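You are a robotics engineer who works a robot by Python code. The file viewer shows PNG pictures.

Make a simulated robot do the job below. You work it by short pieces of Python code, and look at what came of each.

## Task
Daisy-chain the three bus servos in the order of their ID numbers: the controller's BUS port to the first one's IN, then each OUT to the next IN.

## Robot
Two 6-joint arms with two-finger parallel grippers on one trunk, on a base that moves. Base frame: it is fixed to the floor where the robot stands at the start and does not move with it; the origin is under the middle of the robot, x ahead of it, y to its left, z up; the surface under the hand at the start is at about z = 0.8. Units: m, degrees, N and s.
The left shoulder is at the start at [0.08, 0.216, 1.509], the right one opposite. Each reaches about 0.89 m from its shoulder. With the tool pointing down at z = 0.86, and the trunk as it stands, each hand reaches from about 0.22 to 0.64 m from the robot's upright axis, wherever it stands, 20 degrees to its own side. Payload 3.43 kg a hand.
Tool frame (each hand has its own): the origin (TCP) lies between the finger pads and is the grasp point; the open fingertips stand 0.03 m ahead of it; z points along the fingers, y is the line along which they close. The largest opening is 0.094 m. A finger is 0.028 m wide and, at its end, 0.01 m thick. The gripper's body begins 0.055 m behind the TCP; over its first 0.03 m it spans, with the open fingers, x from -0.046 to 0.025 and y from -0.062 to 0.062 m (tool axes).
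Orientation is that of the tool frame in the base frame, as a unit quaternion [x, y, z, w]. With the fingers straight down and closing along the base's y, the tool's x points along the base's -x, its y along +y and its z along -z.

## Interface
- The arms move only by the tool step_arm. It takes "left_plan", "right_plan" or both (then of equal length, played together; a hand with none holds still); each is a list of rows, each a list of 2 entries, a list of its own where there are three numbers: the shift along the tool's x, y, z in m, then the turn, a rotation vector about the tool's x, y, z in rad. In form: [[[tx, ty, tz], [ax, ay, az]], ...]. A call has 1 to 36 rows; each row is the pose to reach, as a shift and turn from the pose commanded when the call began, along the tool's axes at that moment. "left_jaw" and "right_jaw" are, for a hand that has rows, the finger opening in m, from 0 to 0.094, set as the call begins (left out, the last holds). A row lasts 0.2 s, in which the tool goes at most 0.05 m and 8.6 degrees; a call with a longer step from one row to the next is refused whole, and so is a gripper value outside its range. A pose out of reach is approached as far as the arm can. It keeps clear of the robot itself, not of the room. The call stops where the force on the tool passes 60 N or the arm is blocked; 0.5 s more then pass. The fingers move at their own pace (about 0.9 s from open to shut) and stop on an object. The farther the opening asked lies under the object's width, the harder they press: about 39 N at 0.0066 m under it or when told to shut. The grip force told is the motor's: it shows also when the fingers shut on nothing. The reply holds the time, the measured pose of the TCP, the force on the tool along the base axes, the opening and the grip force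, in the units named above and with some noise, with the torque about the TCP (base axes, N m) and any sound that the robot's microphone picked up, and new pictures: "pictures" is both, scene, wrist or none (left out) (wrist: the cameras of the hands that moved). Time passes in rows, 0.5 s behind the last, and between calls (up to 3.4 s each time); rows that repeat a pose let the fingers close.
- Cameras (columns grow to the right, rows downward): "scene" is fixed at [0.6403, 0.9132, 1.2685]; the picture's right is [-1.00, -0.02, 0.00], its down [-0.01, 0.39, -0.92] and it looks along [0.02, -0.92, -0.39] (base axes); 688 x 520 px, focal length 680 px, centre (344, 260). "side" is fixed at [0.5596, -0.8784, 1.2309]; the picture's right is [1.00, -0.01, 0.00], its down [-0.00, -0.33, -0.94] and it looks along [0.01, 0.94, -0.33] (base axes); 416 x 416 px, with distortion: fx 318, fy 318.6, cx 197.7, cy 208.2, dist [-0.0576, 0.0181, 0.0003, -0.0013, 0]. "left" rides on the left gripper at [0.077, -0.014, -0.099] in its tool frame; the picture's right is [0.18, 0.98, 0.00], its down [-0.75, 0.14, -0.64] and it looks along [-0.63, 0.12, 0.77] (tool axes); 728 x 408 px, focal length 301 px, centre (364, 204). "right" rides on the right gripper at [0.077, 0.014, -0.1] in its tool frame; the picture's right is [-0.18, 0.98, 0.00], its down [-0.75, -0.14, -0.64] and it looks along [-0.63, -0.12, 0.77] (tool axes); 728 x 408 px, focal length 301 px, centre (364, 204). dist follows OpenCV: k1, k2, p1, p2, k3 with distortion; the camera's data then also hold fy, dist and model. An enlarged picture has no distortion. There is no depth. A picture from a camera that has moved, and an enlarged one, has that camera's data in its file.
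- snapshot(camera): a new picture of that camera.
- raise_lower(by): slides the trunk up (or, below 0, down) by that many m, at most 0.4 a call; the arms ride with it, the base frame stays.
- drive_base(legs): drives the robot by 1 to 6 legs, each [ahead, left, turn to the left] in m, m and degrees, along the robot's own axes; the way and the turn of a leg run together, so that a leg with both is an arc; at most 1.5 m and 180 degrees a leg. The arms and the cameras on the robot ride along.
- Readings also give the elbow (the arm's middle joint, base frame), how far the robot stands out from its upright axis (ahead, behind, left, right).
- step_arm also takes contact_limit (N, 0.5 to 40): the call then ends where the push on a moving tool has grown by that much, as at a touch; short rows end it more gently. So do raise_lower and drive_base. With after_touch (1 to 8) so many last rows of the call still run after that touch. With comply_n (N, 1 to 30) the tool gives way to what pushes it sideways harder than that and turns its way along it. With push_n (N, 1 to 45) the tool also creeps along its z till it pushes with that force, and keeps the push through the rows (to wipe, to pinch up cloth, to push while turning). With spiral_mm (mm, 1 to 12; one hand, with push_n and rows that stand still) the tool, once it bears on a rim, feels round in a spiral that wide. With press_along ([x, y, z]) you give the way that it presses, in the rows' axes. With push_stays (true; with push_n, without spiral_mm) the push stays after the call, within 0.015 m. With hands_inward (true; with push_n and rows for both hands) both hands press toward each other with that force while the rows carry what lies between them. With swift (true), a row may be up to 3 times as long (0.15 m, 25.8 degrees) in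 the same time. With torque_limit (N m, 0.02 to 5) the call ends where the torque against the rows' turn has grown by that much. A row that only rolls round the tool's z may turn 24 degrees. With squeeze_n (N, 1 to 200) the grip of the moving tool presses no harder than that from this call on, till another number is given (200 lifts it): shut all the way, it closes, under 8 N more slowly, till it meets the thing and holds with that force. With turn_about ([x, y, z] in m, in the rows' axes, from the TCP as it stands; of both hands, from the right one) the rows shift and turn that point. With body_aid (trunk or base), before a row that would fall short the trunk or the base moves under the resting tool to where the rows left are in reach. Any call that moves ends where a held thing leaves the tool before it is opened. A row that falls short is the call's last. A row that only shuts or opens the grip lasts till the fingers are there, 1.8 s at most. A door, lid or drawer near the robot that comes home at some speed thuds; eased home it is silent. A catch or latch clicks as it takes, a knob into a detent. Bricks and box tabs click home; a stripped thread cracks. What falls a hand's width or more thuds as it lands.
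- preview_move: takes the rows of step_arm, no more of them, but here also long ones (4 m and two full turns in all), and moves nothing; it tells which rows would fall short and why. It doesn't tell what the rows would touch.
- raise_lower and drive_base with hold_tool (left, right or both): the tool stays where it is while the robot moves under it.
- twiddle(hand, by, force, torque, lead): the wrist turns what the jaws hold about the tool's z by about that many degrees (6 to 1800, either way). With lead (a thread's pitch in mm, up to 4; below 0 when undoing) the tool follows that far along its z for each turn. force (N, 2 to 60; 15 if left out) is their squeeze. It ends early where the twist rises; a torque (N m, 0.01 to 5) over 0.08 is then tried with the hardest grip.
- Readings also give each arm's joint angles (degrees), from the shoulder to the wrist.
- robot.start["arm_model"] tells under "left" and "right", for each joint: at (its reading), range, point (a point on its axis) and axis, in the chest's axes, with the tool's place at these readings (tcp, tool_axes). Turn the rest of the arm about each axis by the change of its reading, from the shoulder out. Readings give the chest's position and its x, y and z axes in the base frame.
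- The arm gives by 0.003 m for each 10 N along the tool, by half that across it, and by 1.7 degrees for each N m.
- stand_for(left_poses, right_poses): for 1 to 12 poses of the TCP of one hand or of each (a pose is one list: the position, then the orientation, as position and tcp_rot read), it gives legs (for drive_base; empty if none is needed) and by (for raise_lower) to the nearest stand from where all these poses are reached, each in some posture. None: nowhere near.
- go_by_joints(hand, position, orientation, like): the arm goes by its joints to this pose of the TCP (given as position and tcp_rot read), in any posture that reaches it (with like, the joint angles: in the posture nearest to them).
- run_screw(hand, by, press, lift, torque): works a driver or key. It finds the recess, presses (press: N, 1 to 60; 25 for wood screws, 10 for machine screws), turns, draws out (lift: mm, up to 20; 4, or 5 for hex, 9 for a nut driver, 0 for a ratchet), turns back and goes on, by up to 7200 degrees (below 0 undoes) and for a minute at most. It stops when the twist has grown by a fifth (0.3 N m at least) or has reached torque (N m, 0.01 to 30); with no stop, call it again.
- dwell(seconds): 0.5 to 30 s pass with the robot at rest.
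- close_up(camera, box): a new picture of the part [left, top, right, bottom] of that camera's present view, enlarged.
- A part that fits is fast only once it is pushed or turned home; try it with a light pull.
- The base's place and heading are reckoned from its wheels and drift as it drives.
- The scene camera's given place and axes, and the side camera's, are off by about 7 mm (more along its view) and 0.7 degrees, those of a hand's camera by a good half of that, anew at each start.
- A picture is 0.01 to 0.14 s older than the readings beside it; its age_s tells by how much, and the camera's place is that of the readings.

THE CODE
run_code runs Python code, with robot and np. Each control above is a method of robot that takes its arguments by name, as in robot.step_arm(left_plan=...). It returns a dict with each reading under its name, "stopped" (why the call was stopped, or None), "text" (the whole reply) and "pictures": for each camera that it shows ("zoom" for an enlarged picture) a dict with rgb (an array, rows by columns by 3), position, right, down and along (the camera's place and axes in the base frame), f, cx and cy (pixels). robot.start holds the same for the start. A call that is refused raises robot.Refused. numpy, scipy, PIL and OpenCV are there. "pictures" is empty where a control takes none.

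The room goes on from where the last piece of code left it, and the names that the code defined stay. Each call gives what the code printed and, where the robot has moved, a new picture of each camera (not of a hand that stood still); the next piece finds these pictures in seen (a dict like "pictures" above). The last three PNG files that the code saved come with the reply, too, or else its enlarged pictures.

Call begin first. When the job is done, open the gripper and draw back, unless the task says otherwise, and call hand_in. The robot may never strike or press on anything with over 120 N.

Request:
begin()

```text
The code runs in /workdir/runs/start0.
t: 0.0
left_position: [0.4795, 0.1127, 1.0496]
left_tcp_rot: [0.001, 1.0, 0.0, 0.0]
left_ft_force: [-0.5, 0.3, 0.0]
left_ft_torque: [0.0, 0.02, -0.01]
left_opening: 0.0939
left_gripper_force: 0.1
left_joint angles: [-14.6, 11.3, 0.0, 102.4, 0.0, -113.7, 14.6]
left_elbow: [0.1832, 0.1907, 1.1589]
right_position: [0.5083, -0.3792, 1.0491]
right_tcp_rot: [-0.001, 1.0, 0.0, 0.001]
right_ft_force: [-0.7, 0.3, -0.4]
right_ft_torque: [0.0, 0.0, -0.01]
right_opening: 0.0941
right_gripper_force: 0.1
right_joint angles: [20.8, 18.3, 0.0, 92.4, 0.0, -110.7, -20.9]
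right_elbow: [0.218, -0.2681, 1.1786]
trunk travel left (down, up): [-0.84, 0.0]
robot x, y, heading: [-0.0016, 0.001, -0.1]
stands out: [0.559, 0.332, 0.304, 0.441]
chest position: [0.0017, -0.0014, 1.5093]
chest axes: [[1.0, 0.0, -0.0002], [0.0, 1.0, 0.0001], [0.0002, -0.0001, 1.0]]
at 0 s; pictures: scene, right, left, side
```

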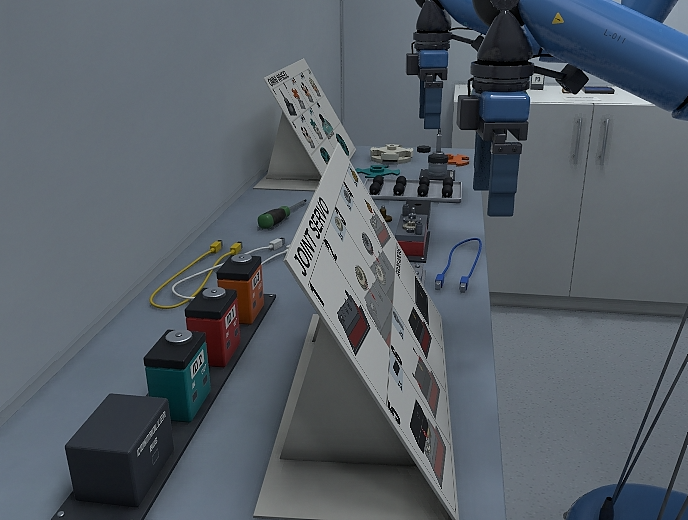

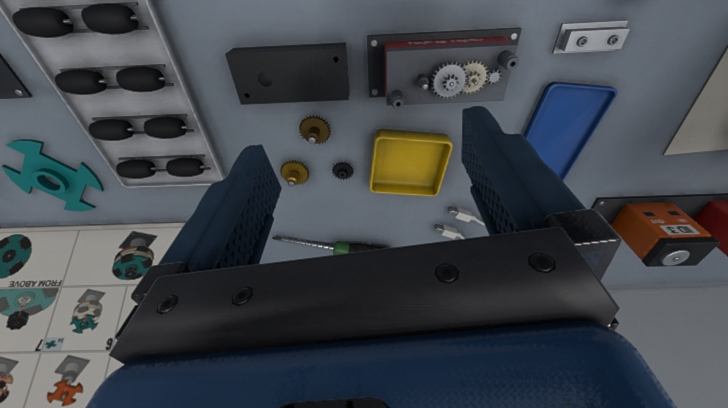

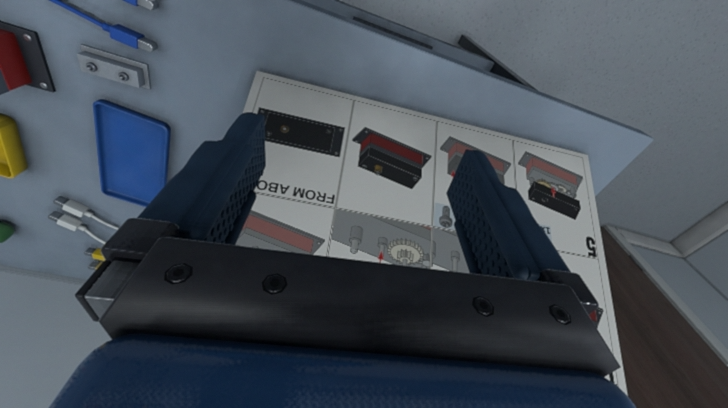

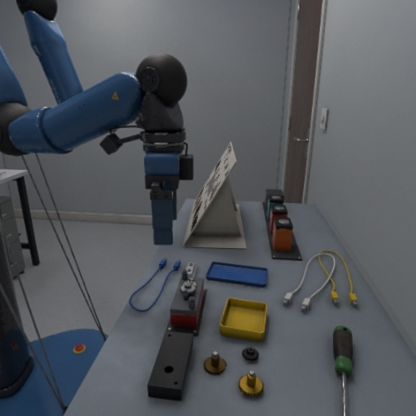

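```python
import numpy as np
from PIL import Image
print(robot.start.keys())
print(robot.start['arm_model'])
for k,v in robot.start['pictures'].items():
    print(k,{a:b for a,b in v.items() if a!='rgb'})
r=robot.close_up(camera='scene',box=[40,220,300,520]); Image.fromarray(r['pictures']['zoom']['rgb']).save('a.png')
print(r['text'])
r=robot.close_up(camera='side',box=[240,170,380,320]); Image.fromarray(r['pictures']['zoom']['rgb']).save('b.png')
r=robot.close_up(camera='scene',box=[130,190,330,330]); Image.fromarray(r['pictures']['zoom']['rgb']).save('c.png')
```

```text
dict_keys(['stopped', 'text', 't', 'left_position', 'left_tcp_rot', 'left_ft_force', 'left_ft_torque', 'left_opening', 'left_gripper_force', 'left_joint angles', 'left_elbow', 'right_position', 'right_tcp_rot', 'right_ft_force', 'right_ft_torque', 'right_opening', 'right_gripper_force', 'right_joint angles', 'right_elbow', 'trunk travel left (down, up)', 'robot x, y, heading', 'stands out', 'chest position', 'chest axes', 'pictures', 'arm_model'])
{'left': {'at': [-14.59, 11.3, 0.0, 102.36, 0.0, -113.66, 14.59], 'range': [[-107.0, 107.0], [-66.0, 124.0], [0.0, 0.0], [2.0, 147.0], [-164.0, 164.0], [-115.0, 115.0], [-172.0, 172.0]], 'point': [[0.0796, 0.2157, 0.1021], [0.0797, 0.2157, 0.0002], [0.1003, 0.2103, -0.1064], [0.1836, 0.1887, -0.3479], [0.288, 0.1615, -0.341], [0.4794, 0.1117, -0.2543], [0.4794, 0.1117, -0.3243]], 'axis': [[-0.0002, 0.0001, 1.0], [-0.2519, -0.9678, 0.0], [0.0, 0.0, 0.0], [-0.2519, -0.9678, 0.0], [-0.8863, 0.2307, -0.4015], [-0.2519, -0.9678, 0.0], [-0.0002, 0.0, 1.0]], 'slides': [False, False, False, False, False, False, False], 'tcp': [0.4795, 0.1117, -0.4593], 'tool_axes': [[-1.0, 0.0, -0.0002], [0.0, 1.0, 0.0], [0.0002, 0.0, -1.0]]}, 'right': {'at': [20.85, 18.33, 0.0, 92.39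, 0.0, -110.72, -20.85], 'range': [[-107.0, 107.0], [-66.0, 124.0], [0.0, 0.0], [2.0, 147.0], [-164.0, 164.0], [-115.0, 115.0], [-172.0, 172.0]], 'point': [[0.0796, -0.2155, 0.1021], [0.0797, -0.2155, 0.0002], [0.1116, -0.2277, -0.103], [0.2191, -0.2686, -0.3321], [0.3202, -0.3071, -0.3308], [0.5089, -0.379, -0.2543], [0.5089, -0.379, -0.3243]], 'axis': [[0.0002, -0.0001, -1.0], [-0.3559, -0.9345, 0.0], [0.0, 0.0, 0.0], [-0.3559, -0.9345, 0.0], [0.874, -0.3329, 0.3541], [-0.3559, -0.9345, 0.0], [0.0002, -0.0001, -1.0]], 'slides': [False, False, False, False, False, False, False], 'tcp': [0.5089, -0.379, -0.4593], 'tool_axes': [[-1.0, 0.0, -0.0002], [0.0, 1.0, -0.0001], [0.0002, -0.0001, -1.0]]}}
scene {'position': array([0.6403, 0.9132, 1.2685]), 'right': array([-0.9998, -0.0188,  0.    ]), 'down': array([-0.0072,  0.3854, -0.9227]), 'along': array([ 0.0173, -0.9226, -0.3854]), 'f': 680.0, 'cx': 344.0, 'cy': 260.0, 'age_s': 0.037}
right {'position': array([ 0.433 , -0.3643,  1.1486]), 'right': array([ 1.856e-01,  9.826e-01, -4.000e-04]), 'down': array([ 0.7537, -0.142 ,  0.6416]), 'along': array([ 0.6304, -0.1194, -0.767 ]), 'f': 300.6, 'cx': 364.0, 'cy': 204.0, 'age_s': 0.035}
left {'position': array([0.4022, 0.0976, 1.1468]), 'right': array([-0.1844,  0.9828, -0.0011]), 'down': array([0.7541, 0.1422, 0.6412]), 'along': array([ 0.6303,  0.1175, -0.7674]), 'f': 300.6, 'cx': 364.0, 'cy': 204.0, 'age_s': 0.034}
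side {'position': array([ 0.5596, -0.8784,  1.2309]), 'right': array([ 1.    , -0.0053,  0.    ]), 'down': array([-0.0017, -0.3306, -0.9438]), 'along': array([ 0.005 ,  0.9438, -0.3306]), 'f': 318.0, 'cx': 197.7, 'cy': 208.2, 'fy': 318.6, 'dist': array([-0.0576,  0.0181,  0.0003, -0.0013,  0.    ]), 'model': 'radial', 'age_s': 0.028}
1.73 times; it has an f, cx and cy of its own
at 0 s; pictures: a.png, b.png, c.png
```

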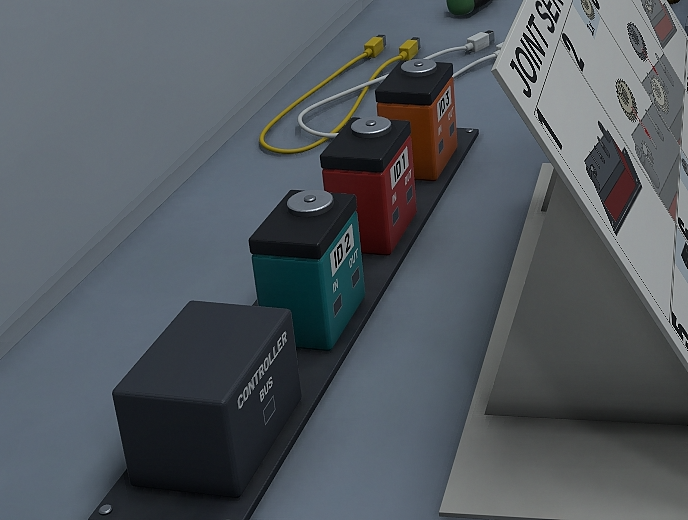

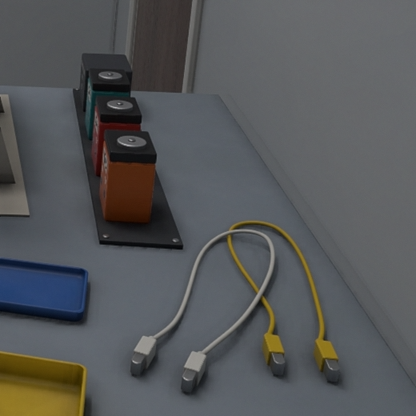

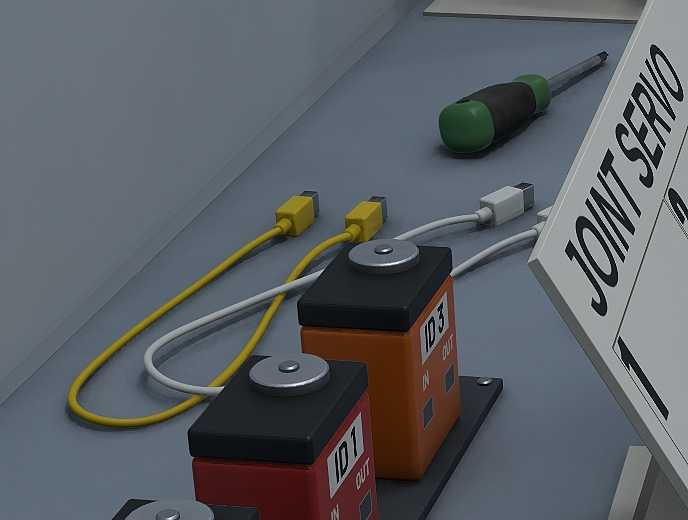

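```python
import cv2
from scipy.spatial.transform import Rotation as Rot
np.set_printoptions(precision=4,suppress=True,linewidth=160)
def ray(c,u,v):
    if 'dist' in c and c['dist'] is not None:
        K=np.array([[c['f'],0,c['cx']],[0,c.get('fy',c['f']),c['cy']],[0,0,1]])
        p=cv2.undistortPoints(np.array([[[u,v]]],float),K,np.array(c['dist']))[0,0]
    else: p=((u-c['cx'])/c['f'],(v-c['cy'])/c.get('fy',c['f']))
    d=np.array(c['along'])+p[0]*np.array(c['right'])+p[1]*np.array(c['down'])
    return np.array(c['position']),d/np.linalg.norm(d)
def onz(c,u,v,z=0.8):
    o,d=ray(c,u,v); return o+d*(z-o[2])/d[2]
def onplane(c,u,v,p0,n):
    o,d=ray(c,u,v); return o+d*np.dot(np.array(p0)-o,n)/np.dot(d,n)
def tri(*obs):
    A=np.zeros((3,3));b=np.zeros(3);rs=[]
    for c,u,v in obs:
        o,d=ray(c,u,v);M=np.eye(3)-np.outer(d,d);A+=M;b+=M@o;rs.append((o,M))
    p=np.linalg.solve(A,b)
    return p,[round(float(np.linalg.norm(M@(p-o))),4) for o,M in rs]
def proj(c,p):
    q=np.array(p)-c['position'];z=q@c['along']
    return np.array([c['cx']+c['f']*(q@c['right'])/z,c['cy']+c.get('fy',c['f'])*(q@c['down'])/z])
P0=robot.start['pictures']
S=P0['scene'];D=P0['side']
print('orange top',tri((S,241,258),(D,284.3,220.5)))
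print('red top',tri((S,214,291),(D,280.5,207.5)))
print('teal top',tri((S,179,336),(D,277,197)))
print('yellow plug',tri((S,216,246),(D,352,297)))
for n,uv in dict(railfar=(272,296),railnear=(60,514),standA=(254,517),standB=(314,314),orangebase=(251,325),tealbase=(191,421),ctrlbase=(139,506),ctrl2=(74,499),blue1=(440,281),blue2=(464,284),blueloop=(470,238),yel1=(216,247),yel2=(236,249),white1=(276,245),edge=(488,300),edge2=(507,518),wall=(0,425),wall2=(250,190)).items(): print(n,onz(S,*uv))
for n,uv in dict(standA=(246,247),standB=(184,246),blue1=(163,264),blue2=(178,265),blueloop=(140,311),w1=(289,296),w2=(305,301),y1=(335,296),y2=(353,298),rail1=(273,259),rail2=(302,260)).items(): print('side',n,onz(D,*uv))
print('stand top',tri((S,340,144),(D,231.5,142)), tri((S,285,259),(D,231,143)))
```

```text
orange top (array([ 0.8145, -0.013 ,  0.8864]), [0.0053, 0.0053])
red top (array([0.8321, 0.1018, 0.8867]), [0.0054, 0.0054])
teal top (array([0.8496, 0.2215, 0.8854]), [0.0054, 0.0054])
yellow plug (array([ 0.9091, -0.2762,  0.8022]), [0.0062, 0.0062])
railfar [ 0.7728 -0.058   0.8   ]
railnear [0.9176 0.4186 0.8   ]
standA [0.7341 0.419  0.8   ]
standB [0.7024 0.0029 0.8   ]
orangebase [0.792  0.0395 0.8   ]
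tealbase [0.8269 0.2715 0.8   ]
ctrlbase [0.8462 0.4067 0.8   ]
ctrl2 [0.9121 0.3985 0.8   ]
blue1 [ 0.4999 -0.1206  0.8   ]
blue2 [ 0.4616 -0.1094  0.8   ]
blueloop [ 0.4193 -0.3235  0.8   ]
yel1 [ 0.9023 -0.267   0.8   ]
yel2 [ 0.8631 -0.2576  0.8   ]
white1 [ 0.791  -0.2794  0.8   ]
edge [ 0.4327 -0.05    0.8   ]
edge2 [0.4969 0.4158 0.8   ]
wall [1.0412 0.283  0.8   ]
wall2 [ 0.8924 -0.6349  0.8   ]
side standA [ 0.7115 -0.006   0.8   ]
side standB [0.5223 0.0024 0.8   ]
side blue1 [ 0.4688 -0.1087  0.8   ]
side blue2 [ 0.5101 -0.1143  0.8   ]
side blueloop [ 0.4392 -0.3122  0.8   ]
side w1 [ 0.7736 -0.2607  0.8   ]
side w2 [ 0.8047 -0.2805  0.8   ]
side y1 [ 0.8809 -0.2632  0.8   ]
side y2 [ 0.9195 -0.2721  0.8   ]
side rail1 [ 0.7768 -0.0829  0.8   ]
side rail2 [ 0.8576 -0.0901  0.8   ]
stand top (array([0.666 , 0.1432, 1.0934]), [0.0071, 0.0071]) (array([0.6988, 0.4045, 1.0569]), [0.0011, 0.0011])
at 0 s; pictures: none, as the robot has not moved
```

```python
ST={'r':robot.start}
def upd(r): ST['r']=r; return r
def pose(h):
    r=ST['r']; return np.array(r[h+'_position']),Rot.from_quat(r[h+'_tcp_rot'])
def Rdown(yaw=0,pitch=0,roll=0):
    # yaw: heading of tool -x ; pitch>0: fingers swing forward (toward heading); roll about heading
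    return Rot.from_euler('z',yaw,degrees=True)*Rot.from_euler('x',roll,degrees=True)*Rot.from_euler('y',-pitch,degrees=True)*Rot.from_quat([0,1,0,0])
def rows_to(h,p,R=None,step=0.03,astep=6,hold=0,start=None):
    p0,R0=start if start else pose(h)
    if R is None:R=R0
    d=R0.inv().apply(np.array(p)-p0); a=(R0.inv()*R).as_rotvec()
    n=int(max(1,np.ceil(np.linalg.norm(d)/step),np.ceil(np.degrees(np.linalg.norm(a))/astep)))
    rows=[[list(map(float,d*i/n)),list(map(float,a*i/n))] for i in range(1,n+1)]
    return rows+[rows[-1]]*hold
def brief(r,hs=('left','right')):
    s='t=%.1f stop=%s'%(r['t'],r['stopped'])
    for h in hs:
        R=Rot.from_quat(r[h+'_tcp_rot'])
        e=(R*Rot.from_quat([0,1,0,0]).inv()).as_euler('ZXY',degrees=True)
        s+='\n %s p=%s yaw/roll/pitch=%s F=%s T=%s open=%.4f g=%.1f elbow=%s'%(h,np.array(r[h+'_position']),np.round(e*[1,1,-1],1),r[h+'_ft_force'],r[h+'_ft_torque'],r[h+'_opening'],r[h+'_gripper_force'],r[h+'_elbow'])
    for k in r:
        if 'sound' in k: s+='\n SOUND '+str(r[k])
    print(s)
def move(h,p,R=None,step=0.03,astep=6,hold=0,jaw=None,quiet=False,**kw):
    rows=rows_to(h,p,R,step,astep,hold)
    if len(rows)>36:
        p0,R0=pose(h)
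        Rm=R0*Rot.from_rotvec((R0.inv()*(R if R is not None else R0)).as_rotvec()/2)
        r=move(h,(p0+np.array(p))/2,Rm,step,astep,0,jaw,True,**kw)
        if r['stopped']: brief(r,(h,)); return r
        return move(h,p,R,step,astep,hold,jaw,quiet,**kw)
    a={h+'_plan':rows}
    if jaw is not None:a[h+'_jaw']=jaw
    r=upd(robot.step_arm(**a,**kw))
    if not quiet or r['stopped']: brief(r,(h,))
    return r
def prev(h,p,R=None):
    r=robot.preview_move(**{h+'_plan':rows_to(h,p,R,0.05,8)}); print(r['text'])
def save(c,name,scale=1):
    im=Image.fromarray(c['rgb'])
    if scale!=1: im=im.resize((int(im.width*scale),int(im.height*scale)),Image.LANCZOS)
    im.save(name)
def snap(cam,name=None):
    c=robot.snapshot(camera=cam)['pictures'][cam]
    if name: save(c,name)
    return c
def zoom(cam,box,name=None):
    c=robot.close_up(camera=cam,box=[int(round(b)) for b in box])['pictures']['zoom']
    if name: save(c,name)
    return c
for n,uv in dict(g1=(282,458),g2=(420,465),g3=(314,340),front=(456,517),front2=(442,312)).items(): print(n,onz(S,*uv,0.803))
print('gusset top',onplane(S,320,317,[0.7,0.33,0],[0.137,0.99,0]))
print('near top', onplane(S,285,259,[0.7341,0.419,0],[0.137,0.99,0]), 'far top',onplane(S,340,144,[0.7024,0.003,0],[0.137,0.99,0]))
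r=move('left',[0.45,0.11,1.25],Rdown(0,0))
r=move('right',[0.55,-0.25,1.2],Rdown(0,0))
print(r['text'])
```

```text
g1 [0.716  0.3377 0.803 ]
g2 [0.5725 0.346  0.803 ]
g3 [0.6974 0.0873 0.803 ]
front [0.5451 0.4186 0.803 ]
front2 [ 0.5103 -0.0014  0.803 ]
gusset top [0.6742 0.3336 0.967 ]
near top [0.6955 0.4243 1.0648] far top [0.6626 0.0085 1.0598]
t=0.8 stop=None
 left p=[0.4782 0.1113 1.0591] yaw/roll/pitch=[-0.1  0.  -0. ] F=[-0.3, -0.6, -0.5] T=[0.02, 0.04, -0.04] open=0.0939 g=0.0 elbow=[0.1864, 0.189, 1.1597]
t=1.6 stop=None
 right p=[ 0.5202 -0.3526  1.0772] yaw/roll/pitch=[ 0.1 -0.1  0.1] F=[-0.4, 0.8, -0.5] T=[-0.01, 0.0, 0.0] open=0.0941 g=0.0 elbow=[0.2282, -0.2652, 1.1794]
t: 1.6
left_position: [0.4785, 0.1115, 1.059]
left_tcp_rot: [0.001, 1.0, 0.0, 0.0]
left_ft_force: [-0.1, -0.5, -0.2]
left_ft_torque: [-0.03, 0.0, 0.03]
left_opening: 0.0939
left_gripper_force: 0.0
left_joint angles: [-14.6, 11.6, 0.0, 103.8, 0.0, -115.4, 14.6]
left_elbow: [0.1864, 0.189, 1.1597]
right_position: [0.5202, -0.3526, 1.0772]
right_tcp_rot: [-0.001, 1.0, -0.001, 0.001]
right_ft_force: [-0.4, 0.8, -0.5]
right_ft_torque: [-0.01, 0.0, 0.0]
right_opening: 0.0941
right_gripper_force: 0.0
right_joint angles: [17.4, 19.8, 0.0, 95.4, -0.1, -115.2, -17.4]
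right_elbow: [0.2282, -0.2652, 1.1794]
right hand out of reach, approached as far as the arm can: row 2 (row 2: joint 5 at its end (1 is at the shoulder); short by 0.018 m and 0.0 degrees)
right joints allow a turn about the tool's z of: [190.0, -150.0]
trunk travel left (down, up): [-0.84, 0.0]
robot x, y, heading: [-0.0016, 0.0011, -0.1]
stands out: [0.569, 0.332, 0.304, 0.415]
chest position: [0.0019, -0.0012, 1.5093]
chest axes: [[1.0, 0.0, -0.0004], [0.0, 1.0, -0.0001], [0.0004, 0.0001, 1.0]]
at 2 s; pictures: scene, right, left, side
```

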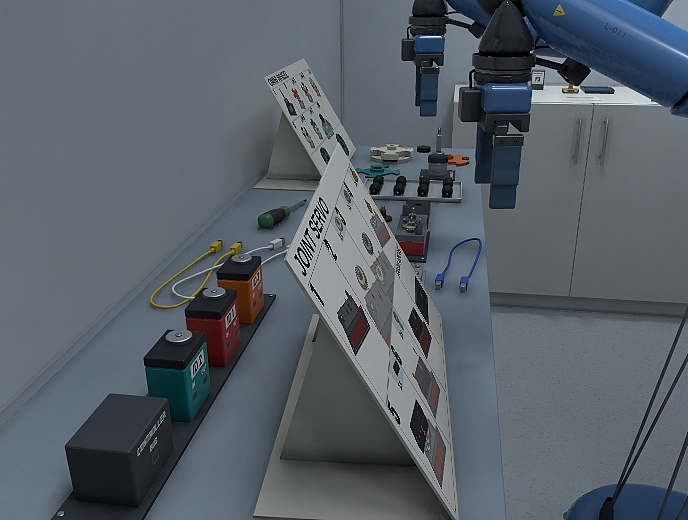

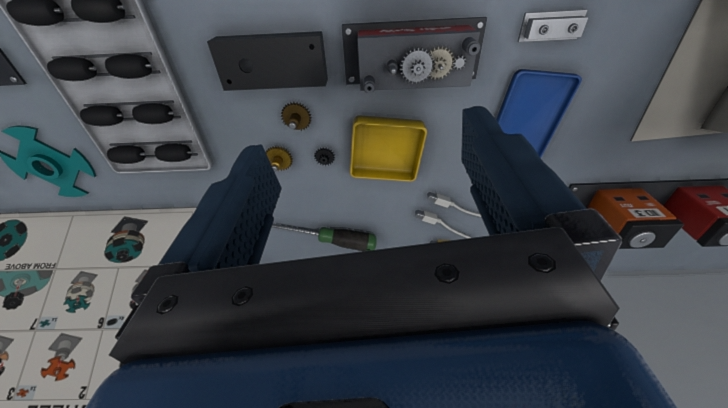

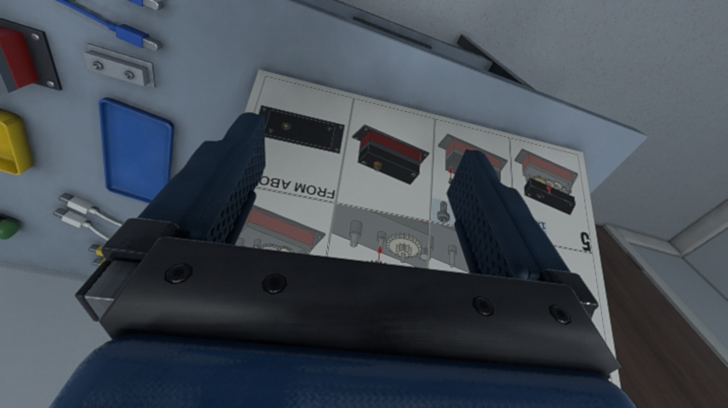

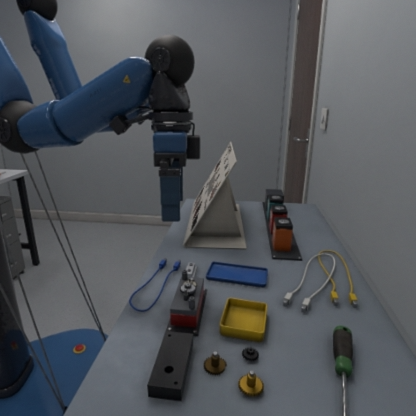

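```python
r=move('left',[0.36,0.20,1.02],Rdown(0,0))
c=zoom('scene',[415,225,505,300],'a.png')
c=zoom('side',[275,270,365,320],'b.png')
c=zoom('scene',[140,330,230,420],'c.png')
```

```text
t=3.3 stop=None
 left p=[0.3593 0.1988 1.0166] yaw/roll/pitch=[ 0.1 -0.1  0.2] F=[-0.3, 0.3, -1.0] T=[0.03, 0.01, -0.02] open=0.0939 g=0.0 elbow=[0.0478, 0.2147, 1.1455]
at 3 s; pictures: scene, left, side, a.png, b.png, c.png
```

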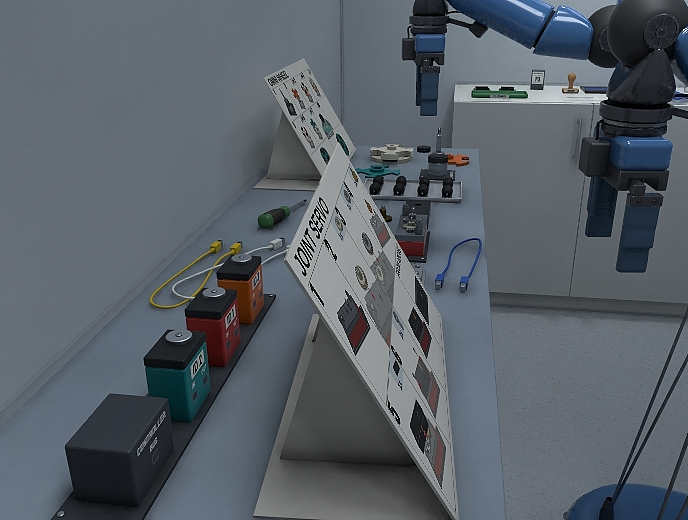

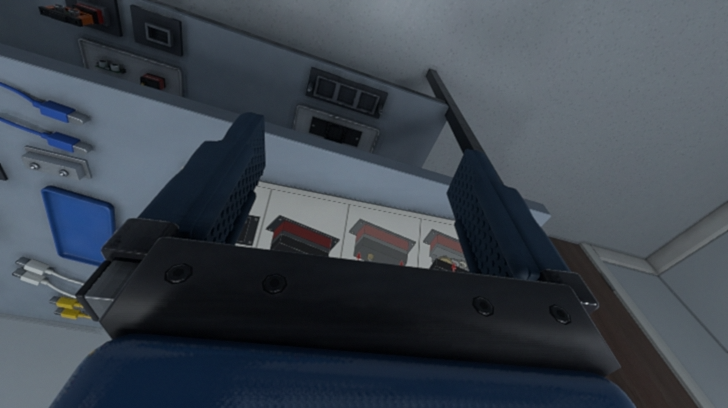

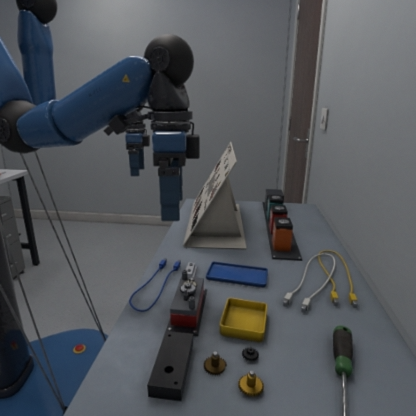

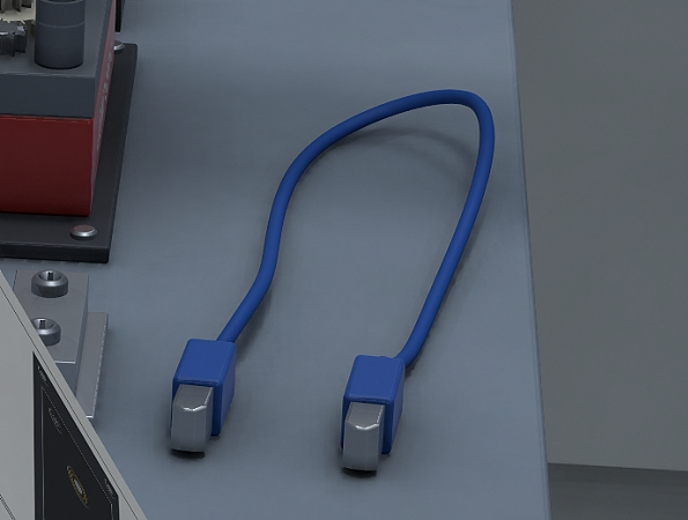

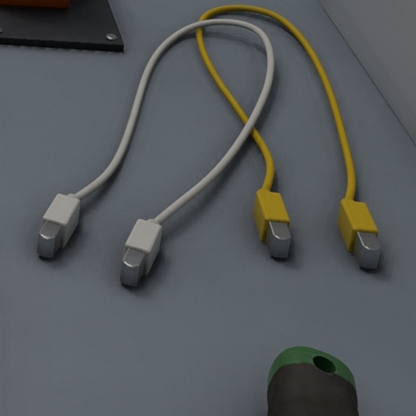

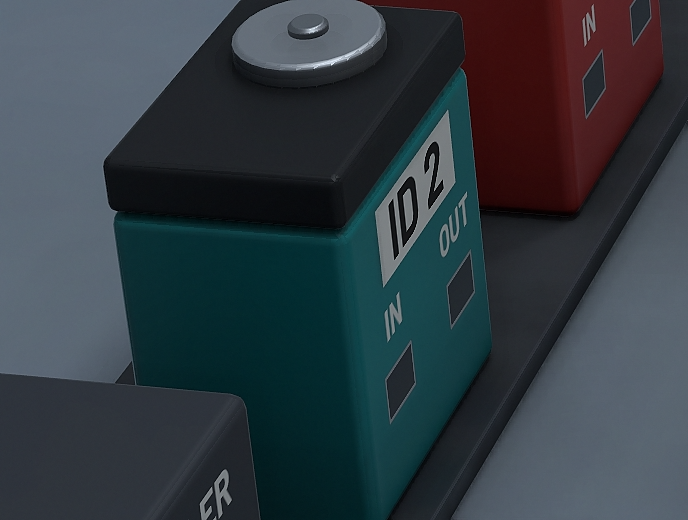

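```python
cz=c
TH=np.radians(-8.3)
ex=np.array([np.cos(TH),np.sin(TH),0]); ey=np.array([-np.sin(TH),np.cos(TH),0]); ez=np.array([0,0,1.])
def B(p): return np.array([np.dot(p,ex),np.dot(p,ey),p[2]])
def W(b): return b[0]*ex+b[1]*ey+b[2]*ez
pb=onz(cz,491,360,0.805); print(pb,B(pb)); print(B(onz(cz,420,478,0.805)),B(onz(cz,585,212,0.805)),B(onz(cz,661,82,0.805)))
for n,uv in dict(a=(386,368),b=(412,341),c=(414,393),d=(388,423),e=(447,278),f=(471,252),g=(473,300),h=(449,330),i=(583,71),j=(603,48),k=(605,93),l=(584,119),top=(340,178),top2=(463,12)).items(): print(n,B(onplane(cz,*uv,pb,ex)))
c1=zoom('scene',[415,225,505,300])
for n,uv,z in [('body tl',(188,341),.816),('body tr',(236,343),.816),('body fl',(173,381),.816),('body fr',(222,385),.816),('bot',(220,436),.80),('m1',(172,405),.814),('m2',(205,408),.814)]: print(n,B(onz(c1,*uv,z)))
p=onz(c1,220,436,.8); print(onplane(c1,222,385,p,[0,1,0]),p, onplane(c1,173,381,p,[0,1,0]))
L1=seen['left']
print('shelf corner', tri((P0['left'],462,35),(L1,430,70)))
for z in (0,0.1,0.2,0.3): print(z,B(onz(L1,430,70,z)),B(onz(L1,447,104,z)),B(onz(L1,200,13,z)))
print('table corner',B(onz(L1,551,214)),B(onz(P0['left'],651,136)))
print('base front', [ (z,B(onz(S,563,520,z)),B(onz(D,107,337,z))) for z in (0.15,0.2,0.25,0.3)])
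```

```text
[0.8145 0.2208 0.805 ] [0.7741 0.336  0.805 ]
[0.7738 0.3781 0.805 ] [0.7733 0.2768 0.805 ] [0.7742 0.2183 0.805 ]
a [0.7741 0.3883 0.8375]
b [0.7741 0.3749 0.835 ]
c [0.7741 0.3764 0.8238]
d [0.7741 0.3899 0.826 ]
e [0.7741 0.3549 0.8369]
f [0.7741 0.3414 0.8346]
g [0.7741 0.3427 0.8239]
h [0.7741 0.3563 0.8255]
i [0.7741 0.2695 0.8366]
j [0.7741 0.2558 0.8349]
k [0.7741 0.2567 0.8238]
l [0.7741 0.2711 0.8254]
top [0.7741 0.4    0.887 ]
top2 [0.7741 0.3344 0.8865]
body tl [ 0.5167 -0.0382  0.816 ]
body tr [ 0.5054 -0.0389  0.816 ]
body fl [ 0.5193 -0.0145  0.816 ]
body fr [ 0.5079 -0.0141  0.816 ]
bot [ 0.5077 -0.0205  0.8   ]
m1 [ 0.519  -0.0054  0.814 ]
m2 [ 0.5114 -0.005   0.814 ]
[ 0.4997 -0.0936  0.8131] [ 0.4994 -0.0936  0.8   ] [ 0.5112 -0.0936  0.8141]
shelf corner (array([0.5524, 0.4642, 0.0013]), [0.0035, 0.0035])
0 [0.4812 0.5429 0.    ] [0.5704 0.6597 0.    ] [ 0.5639 -0.2239  0.    ]
0.1 [0.4606 0.5142 0.1   ] [0.5418 0.6206 0.1   ] [ 0.5359 -0.1838  0.1   ]
0.2 [0.44   0.4856 0.2   ] [0.5132 0.5815 0.2   ] [ 0.5079 -0.1437  0.2   ]
0.3 [0.4195 0.4569 0.3   ] [0.4846 0.5423 0.3   ] [ 0.4799 -0.1036  0.3   ]
table corner [0.4344 0.5626 0.8   ] [0.4344 0.5547 0.8   ]
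base front [(0.15, array([ 0.2117, -0.2426,  0.15  ]), array([0.0803, 0.3584, 0.15  ])), (0.2, array([ 0.2247, -0.1872,  0.2   ]), array([0.108 , 0.3053, 0.2   ])), (0.25, array([ 0.2376, -0.1318,  0.25  ]), array([0.1358, 0.2523, 0.25  ])), (0.3, array([ 0.2506, -0.0765,  0.3   ]), array([0.1636, 0.1992, 0.3   ]))]
at 3 s; pictures: 013_zoom.png
```

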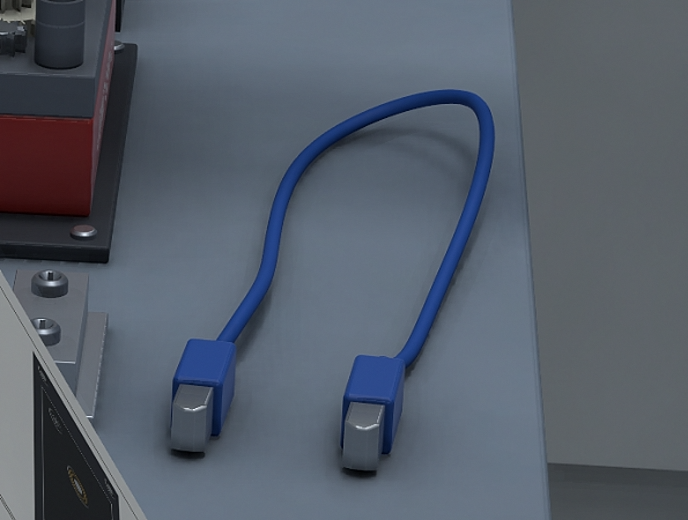

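```python
c1=zoom('right',[585,175,706,243],'a.png')
c2=zoom('left',[0,85,121,153],'b.png')
c3=zoom('right',[385,175,506,243],'c.png')
```

```text
at 3 s; pictures: a.png, b.png, c.png
```

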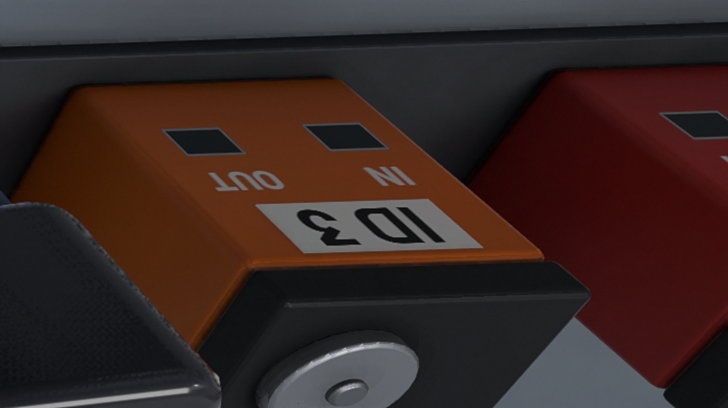

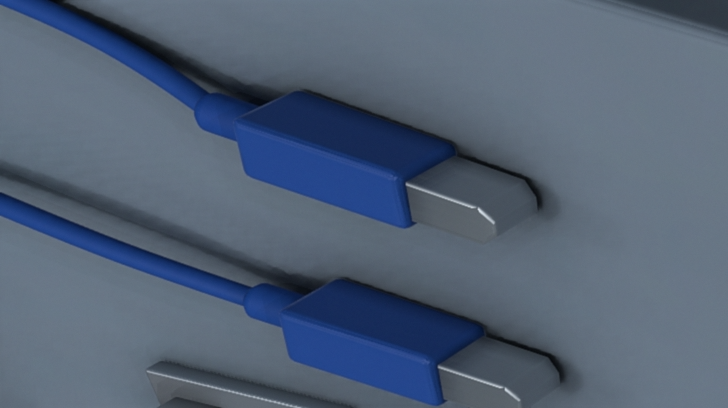

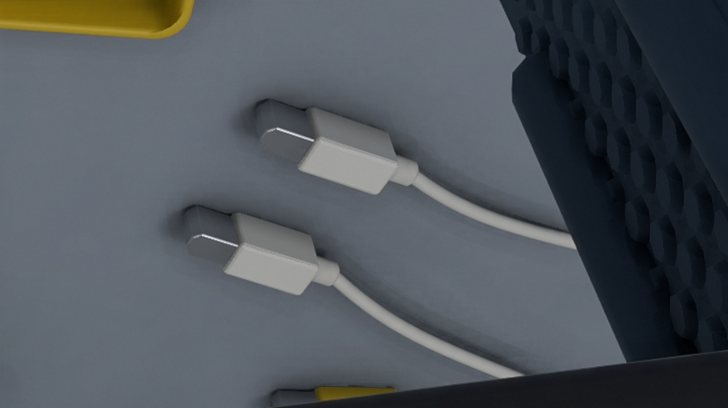

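```python
pb=onz(c1,200,80,0.805); print(B(pb),B(onz(c1,78,85,.805)),B(onz(c1,330,77,.805)),B(onz(c1,600,69,.805)))
for n,uv in dict(o1=(163,129),o2=(218,128),o3=(245,153),o4=(187,155),i1=(304,125),i2=(359,123),i3=(388,148),i4=(331,150),t1=(248,265),t2=(543,259)).items(): print(n,B(onplane(c1,*uv,pb,ex)))
# blue plug: near side bottom edge on table
a=onz(c2,298,90,.8); b=onz(c2,457,146,.8); u=(b-a)/np.linalg.norm(b-a); n=np.cross(u,ez); print('len',np.linalg.norm(b-a),B(a),B(b))
t1=onplane(c2,236,121,a,n); t2=onplane(c2,402,179,a,n); print(B(t1),B(t2))
h=t2[2]
print('top far',B(onz(c2,245,174,h)),B(onz(c2,410,227,h)))
for uv in [(407,182),(476,207),(494,222),(496,236),(487,241),(413,221)]: print('metal top',B(onz(c2,*uv,h-0.0012)))
for uv in [(455,156),(523,178),(538,200)]: print('metal bottom',B(onz(c2,*uv,0.8012)))
for uv in [(236,121),(197,100),(197,120)]: print('boot',B(onz(c2,*uv,0.808)))
```

```text
[0.7817 0.1084 0.805 ] [0.7822 0.0778 0.805 ] [0.7821 0.1412 0.805 ] [0.7822 0.2087 0.805 ]
o1 [0.7817 0.0872 0.8242]
o2 [0.7817 0.1004 0.8245]
o3 [0.7817 0.1006 0.8343]
o4 [0.7817 0.0866 0.8345]
i1 [0.7817 0.1215 0.8243]
i2 [0.7817 0.1349 0.8242]
i3 [0.7817 0.1349 0.8341]
i4 [0.7817 0.1213 0.8342]
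t1 [0.7817 0.0756 0.8737]
t2 [0.7817 0.1407 0.8744]
len 0.024308896497725427 [ 0.4761 -0.056   0.8   ] [ 0.4786 -0.0319  0.8   ]
[ 0.4761 -0.0557  0.8137] [ 0.4787 -0.0314  0.8139]
top far [ 0.4866 -0.0573  0.8139] [ 0.4886 -0.0325  0.8139]
metal top [ 0.4799 -0.0317  0.8127]
metal top [ 0.4813 -0.0213  0.8127]
metal top [ 0.4835 -0.019   0.8127]
metal top [ 0.4864 -0.0193  0.8127]
metal top [ 0.4881 -0.0211  0.8127]
metal top [ 0.488  -0.0327  0.8127]
metal bottom [ 0.48   -0.0317  0.8012]
metal bottom [ 0.4807 -0.021   0.8012]
metal bottom [ 0.4847 -0.0194  0.8012]
boot [ 0.4804 -0.061   0.808 ]
boot [ 0.4782 -0.0662  0.808 ]
boot [ 0.4824 -0.0675  0.808 ]
at 3 s; pictures: none, as the robot has not moved
```

```python
AM=robot.start['arm_model']
def fk(h,q):
    m=AM[h]; R=np.eye(3); t=np.zeros(3); pts=[]
    for i in range(7):
        p=np.array(m['point'][i]); pts.append(R@p+t)
        a=np.array(m['axis'][i])
        if np.linalg.norm(a)<0.5: continue
        Ri=Rot.from_rotvec(a/np.linalg.norm(a)*np.radians(q[i]-m['at'][i])).as_matrix()
        t=t+R@(p-Ri@p); R=R@Ri
    return R@np.array(m['tcp'])+t, R@np.array(m['tool_axes']).T, np.array(pts)
r=ST['r']
for h in ('left','right'):
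    p,R,pts=fk(h,r[h+'_joint angles']); print(p+r['chest position'],r[h+'_position'],pts[3]+r['chest position'],r[h+'_elbow'])
r=move('left',[0.30,0.20,0.98],Rdown(0,-35))
```

```text
[0.3599 0.199  1.0166] [0.3593, 0.1988, 1.0166] [0.0493 0.2182 1.145 ] [0.0478, 0.2147, 1.1455]
[ 0.5194 -0.3526  1.0764] [0.5194, -0.3537, 1.0768] [ 0.2305 -0.262   1.1796] [0.2282, -0.2652, 1.1794]
t=4.0 stop=None
 left p=[0.3481 0.1992 1.008 ] yaw/roll/pitch=[ 0.  -0.3 -6.2] F=[0.1, 0.2, 0.1] T=[0.02, 0.0, -0.04] open=0.0939 g=0.0 elbow=[0.0586, 0.2143, 1.1413]
at 4 s; pictures: scene, left, side
```

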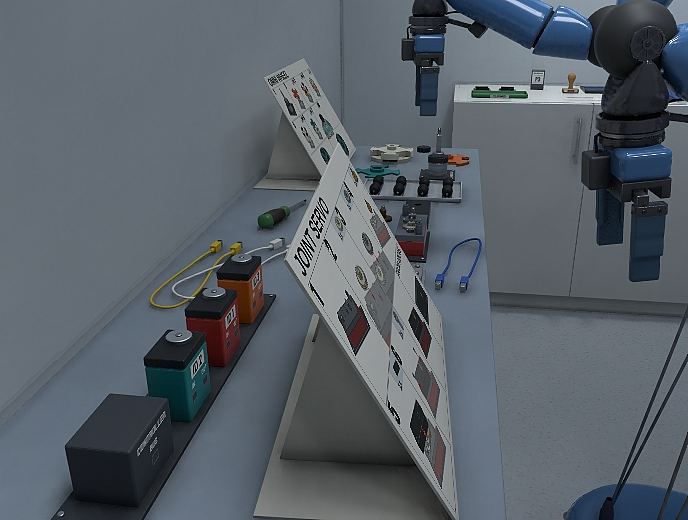

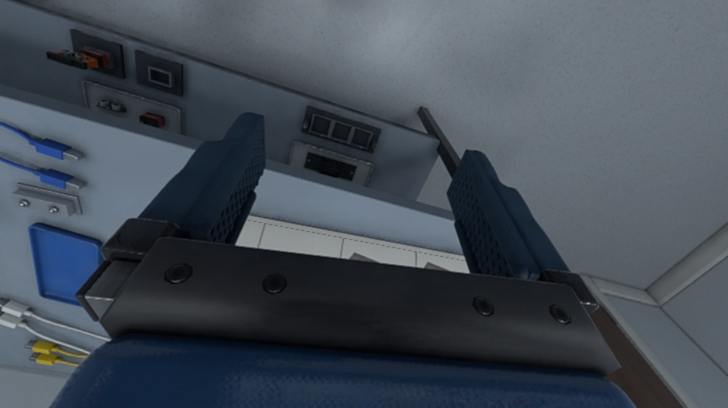

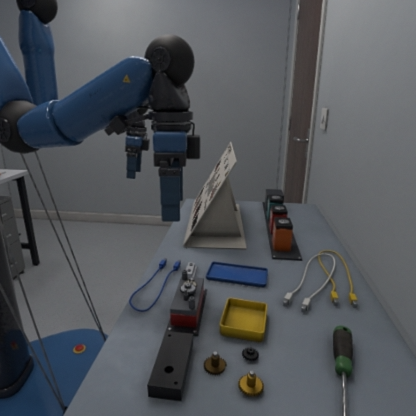

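```python
L2=seen['left']
r=move('left',[0.33,0.22,1.0],Rdown(-100,0),astep=8)
```

```text
t=7.0 stop=None
 left p=[0.3296 0.221  1.0011] yaw/roll/pitch=[-100.1   -0.2   -0.1] F=[0.5, 0.4, 0.1] T=[0.0, 0.02, 0.0] open=0.0939 g=0.0 elbow=[0.012, 0.2132, 1.1518]
at 7 s; pictures: scene, left, side
```

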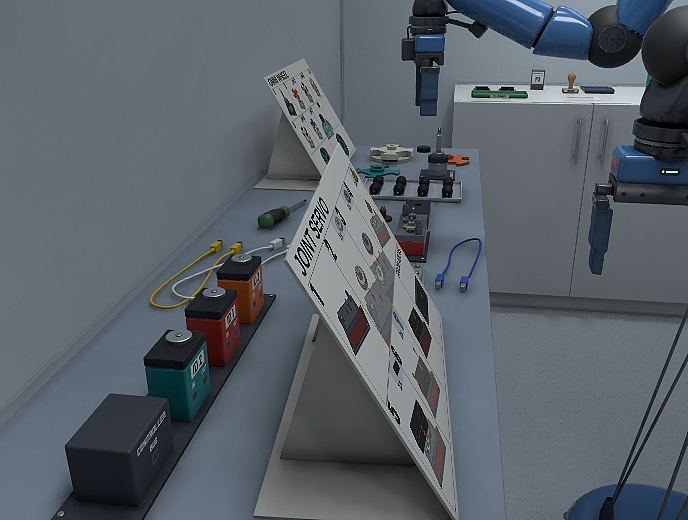

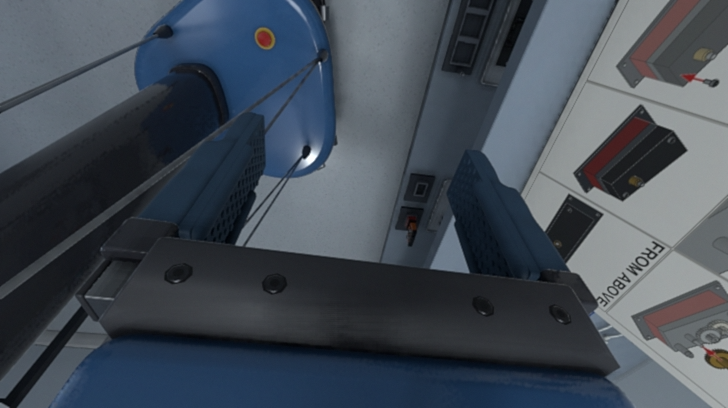

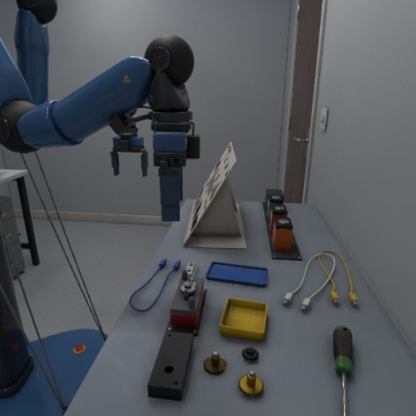

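```python
L3=seen['left']
print('estop',tri((L3,265,38),(D,80,349)))
print('LF',tri((L3,321,56),(D,103,336)))
print('RF',tri((L3,306,151),(S,610,503)))
p,e=tri((L3,421,178),(L2,147,66)); print('shelf item',B(p),e)
p,e=tri((L3,420,188),(L2,160,75),(L1,158,34)); print('shelf item',B(p),e)
p,e=tri((L3,412,240),(L2,48,56)); print('shelf item',B(p),e)
for uv in [(336,140),(330,100),(327,12),(323,168),(300,177),(136,70)]: print(uv,onz(L3,*uv,0.1),onz(L3,*uv,0.2))
for z in (0.15,0.2,0.25,0.3):print(z,B(onz(L3,446,10,z)),B(onz(L3,382,258,z)))
print('table edge',B(onz(L3,541,10)),B(onz(L3,432,268)))
```

```text
estop (array([0.0856, 0.1385, 0.2685]), [0.0, 0.0])
LF (array([0.2142, 0.1154, 0.3563]), [0.0178, 0.0178])
RF (array([ 0.153 , -0.1382,  0.3255]), [0.0112, 0.0112])
shelf item [ 0.7036 -0.4746 -0.1514] [0.0056, 0.0056]
shelf item [ 0.5204 -0.1458  0.4016] [0.0008, 0.0015, 0.0013]
shelf item [ 0.56   -0.3762  0.3873] [0.0013, 0.0013]
(336, 140) [ 0.2295 -0.2266  0.1   ] [ 0.2395 -0.1741  0.2   ]
(330, 100) [ 0.2171 -0.0782  0.1   ] [ 0.2283 -0.0406  0.2   ]
(327, 12) [0.2249 0.173  0.1   ] [0.2353 0.1856 0.2   ]
(323, 168) [ 0.172  -0.3487  0.1   ] [ 0.1877 -0.284   0.2   ]
(300, 177) [ 0.076  -0.3923  0.1   ] [ 0.1013 -0.3232  0.2   ]
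(136, 70) [-0.3896  0.0128  0.1   ] [-0.3178  0.0414  0.2   ]
0.15 [0.5163 0.2635 0.15  ] [ 0.5389 -0.7582  0.15  ]
0.2 [0.504  0.2677 0.2   ] [ 0.5254 -0.7003  0.2   ]
0.25 [0.4917 0.2719 0.25  ] [ 0.512  -0.6424  0.25  ]
0.3 [0.4794 0.276  0.3   ] [ 0.4985 -0.5845  0.3   ]
table edge [0.436 0.33  0.8  ] [ 0.4462 -0.0171  0.8   ]
at 7 s; pictures: none, as the robot has not moved
```

```python
r=move('left',[0.28,0.26,0.98],Rdown(0,0),astep=8)
r=move('right',[0.42,-0.33,1.02],Rdown(0,0))
def base(): 
    x,y,h=ST['r']['robot x, y, heading']; return B([x,y,0])[:2],h-np.degrees(TH)
def drive_to(X,Y,psi,**kw):
    x,y,h=ST['r']['robot x, y, heading']
    t=W([X,Y,0]); d=Rot.from_euler('z',-h,degrees=True).apply(t-[x,y,0]); dt=psi+np.degrees(TH)-h
    legs=[]
    if abs(dt)>1.5:
        legs.append([0,0,float(dt)]); d=Rot.from_euler('z',-dt,degrees=True).apply(d)
    legs.append([float(d[0]),float(d[1]),0])
    r=upd(robot.drive_base(legs=legs,**kw)); print('drive',r['stopped'],base()); return r
r=drive_to(0.0,-0.2,0+8.2)
r=drive_to(0.12,-0.2,40)
print(r['text'])
```

```text
t=10.0 stop=None
 left p=[0.2797 0.2591 0.9796] yaw/roll/pitch=[ 0.3  0.1 -0.1] F=[-0.8, -0.1, -0.3] T=[0.0, 0.0, -0.03] open=0.0939 g=0.2 elbow=[-0.0284, 0.1886, 1.1617]
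t=11.3 stop=None
 right p=[ 0.4191 -0.3286  1.0203] yaw/roll/pitch=[ 0.1 -0.   0.2] F=[0.1, -0.4, 0.2] T=[0.04, -0.02, 0.01] open=0.0941 g=0.1 elbow=[0.1225, -0.232, 1.1464]
drive None (array([ 0.0021, -0.2004]), np.float64(8.600000000000001))
drive None (array([ 0.1221, -0.1987]), np.float64(39.8))
t: 17.3
left_position: [0.1966, 0.1543, 0.9806]
left_tcp_rot: [-0.271, 0.963, 0.001, -0.003]
left_ft_force: [-0.3, 0.5, 1.5]
left_ft_torque: [-0.06, -0.02, -0.01]
left_opening: 0.0939
left_gripper_force: 0.1
left_joint angles: [12.2, -23.9, 0.0, 124.9, -0.2, -101.1, -12.1]
left_elbow: [-0.0343, -0.0627, 1.1597]
right_position: [0.621, -0.2763, 1.0193]
right_tcp_rot: [-0.269, 0.963, 0.0, -0.002]
right_ft_force: [0.1, -0.9, -0.1]
right_ft_torque: [0.01, 0.01, -0.01]
right_opening: 0.0941
right_gripper_force: 0.1
right_joint angles: [18.3, 1.6, 0.0, 109.2, 0.0, -110.8, -18.3]
right_elbow: [0.3167, -0.3459, 1.1491]
trunk travel left (down, up): [-0.84, 0.0]
robot x, y, heading: [0.0921, -0.2142, 31.5]
stands out: [0.469, 0.376, 0.349, 0.391]
chest position: [0.0924, -0.2129, 1.5089]
chest axes: [[0.855, 0.5186, -0.0014], [-0.5186, 0.855, 0.0012], [0.0018, -0.0003, 1.0]]
at 17 s; pictures: scene, right, left, side
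```

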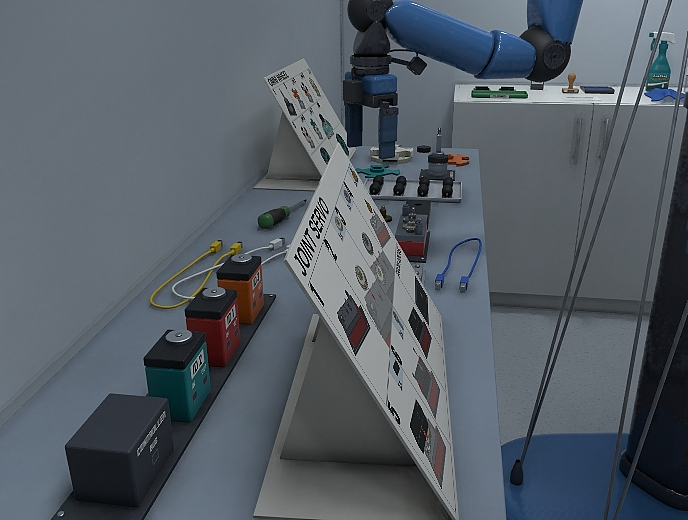

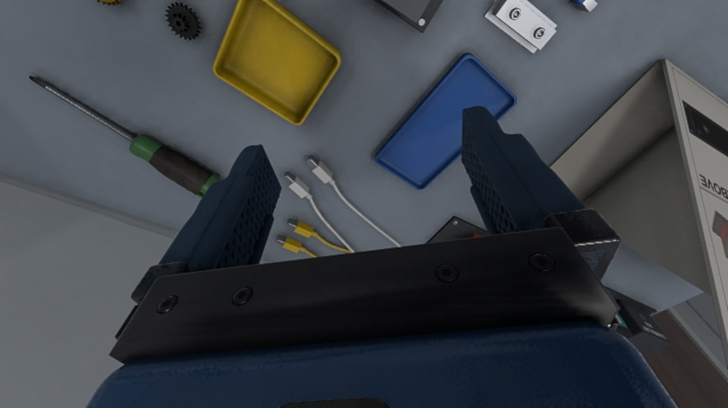

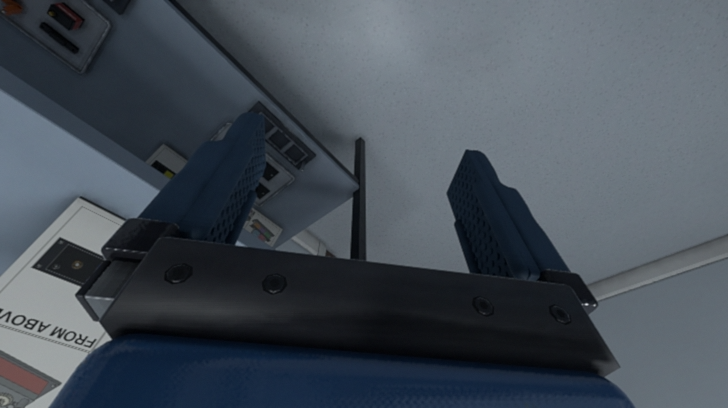

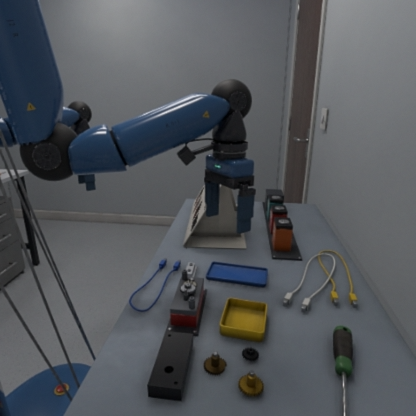

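```python
print('anchor',B(onz(S,516,478,0.30)), B(onz(S,516,478,0.27)))
r=drive_to(0.19,-0.18,40)
def RB(yaw=0,pitch=0,roll=0): return Rdown(yaw+np.degrees(TH),pitch,roll)
def brief(r,hs=('left','right')):
    s='t=%.1f stop=%s'%(r['t'],r['stopped'])
    for h in hs:
        R=Rot.from_euler('z',-TH)*Rot.from_quat(r[h+'_tcp_rot'])
        e=(R*Rot.from_quat([0,1,0,0]).inv()).as_euler('ZXY',degrees=True)
        s+='\n %s pB=%s yaw/roll/pitch=%s FB=%s TB=%s open=%.4f g=%.1f elbowB=%s'%(h,B(r[h+'_position']),np.round(e*[1,1,-1],1),B(r[h+'_ft_force']).round(1),B(r[h+'_ft_torque']).round(2),r[h+'_opening'],r[h+'_gripper_force'],B(r[h+'_elbow']).round(3))
    for l in r['text'].split('\n'):
        if any(w in l for w in ('sound','reach','hear','click','thud','spiral','touch','slid','left the')): s+='\n ! '+l
    print(s)
def mv(b,R=None,h='right',**kw): return move(h,W(np.array(b,float)),R,**kw)
CAL=[]
def cal():
    r=upd(robot.dwell(seconds=0.6)); c=snap('right'); c['tp']=np.array(r['right_position']); c['tR']=Rot.from_quat(r['right_tcp_rot']); CAL.append(c); return c
r=mv([0.72,-0.08,0.98],RB(0)); c=cal(); save(c,'a.png')
r=mv([0.74,-0.04,0.96],RB(50)); c=cal(); save(c,'b.png')
r=mv([0.78,-0.06,0.96],RB(-60)); c=cal(); save(c,'c.png')
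```

```text
anchor [ 0.332  -0.1836  0.3   ] [ 0.3268 -0.2201  0.27  ]
drive None (array([ 0.1858, -0.1793]), np.float64(39.5))
t=21.0 stop=None
 right pB=[ 0.7184 -0.0791  0.9805] yaw/roll/pitch=[-0.1 -0.  -0.2] FB=[-0.6 -0.2  0.8] TB=[0.01 0.02 0.03] open=0.0941 g=0.0 elbowB=[ 0.45  -0.253  1.154]
t=23.8 stop=None
 right pB=[ 0.7403 -0.0403  0.9626] yaw/roll/pitch=[49.9 -0.2  0.2] FB=[-0.2  0.2  0.2] TB=[-0.01 -0.   -0.04] open=0.0941 g=0.2 elbowB=[ 0.482 -0.227  1.162]
t=28.5 stop=None
 right pB=[ 0.7811 -0.0607  0.9594] yaw/roll/pitch=[-59.9   0.2  -0.1] FB=[-0.4  0.6 -0.5] TB=[ 0.06  0.01 -0.06] open=0.0941 g=0.1 elbowB=[ 0.505 -0.224  1.171]
at 29 s; pictures: scene, right, left, side, a.png, b.png, c.png
```

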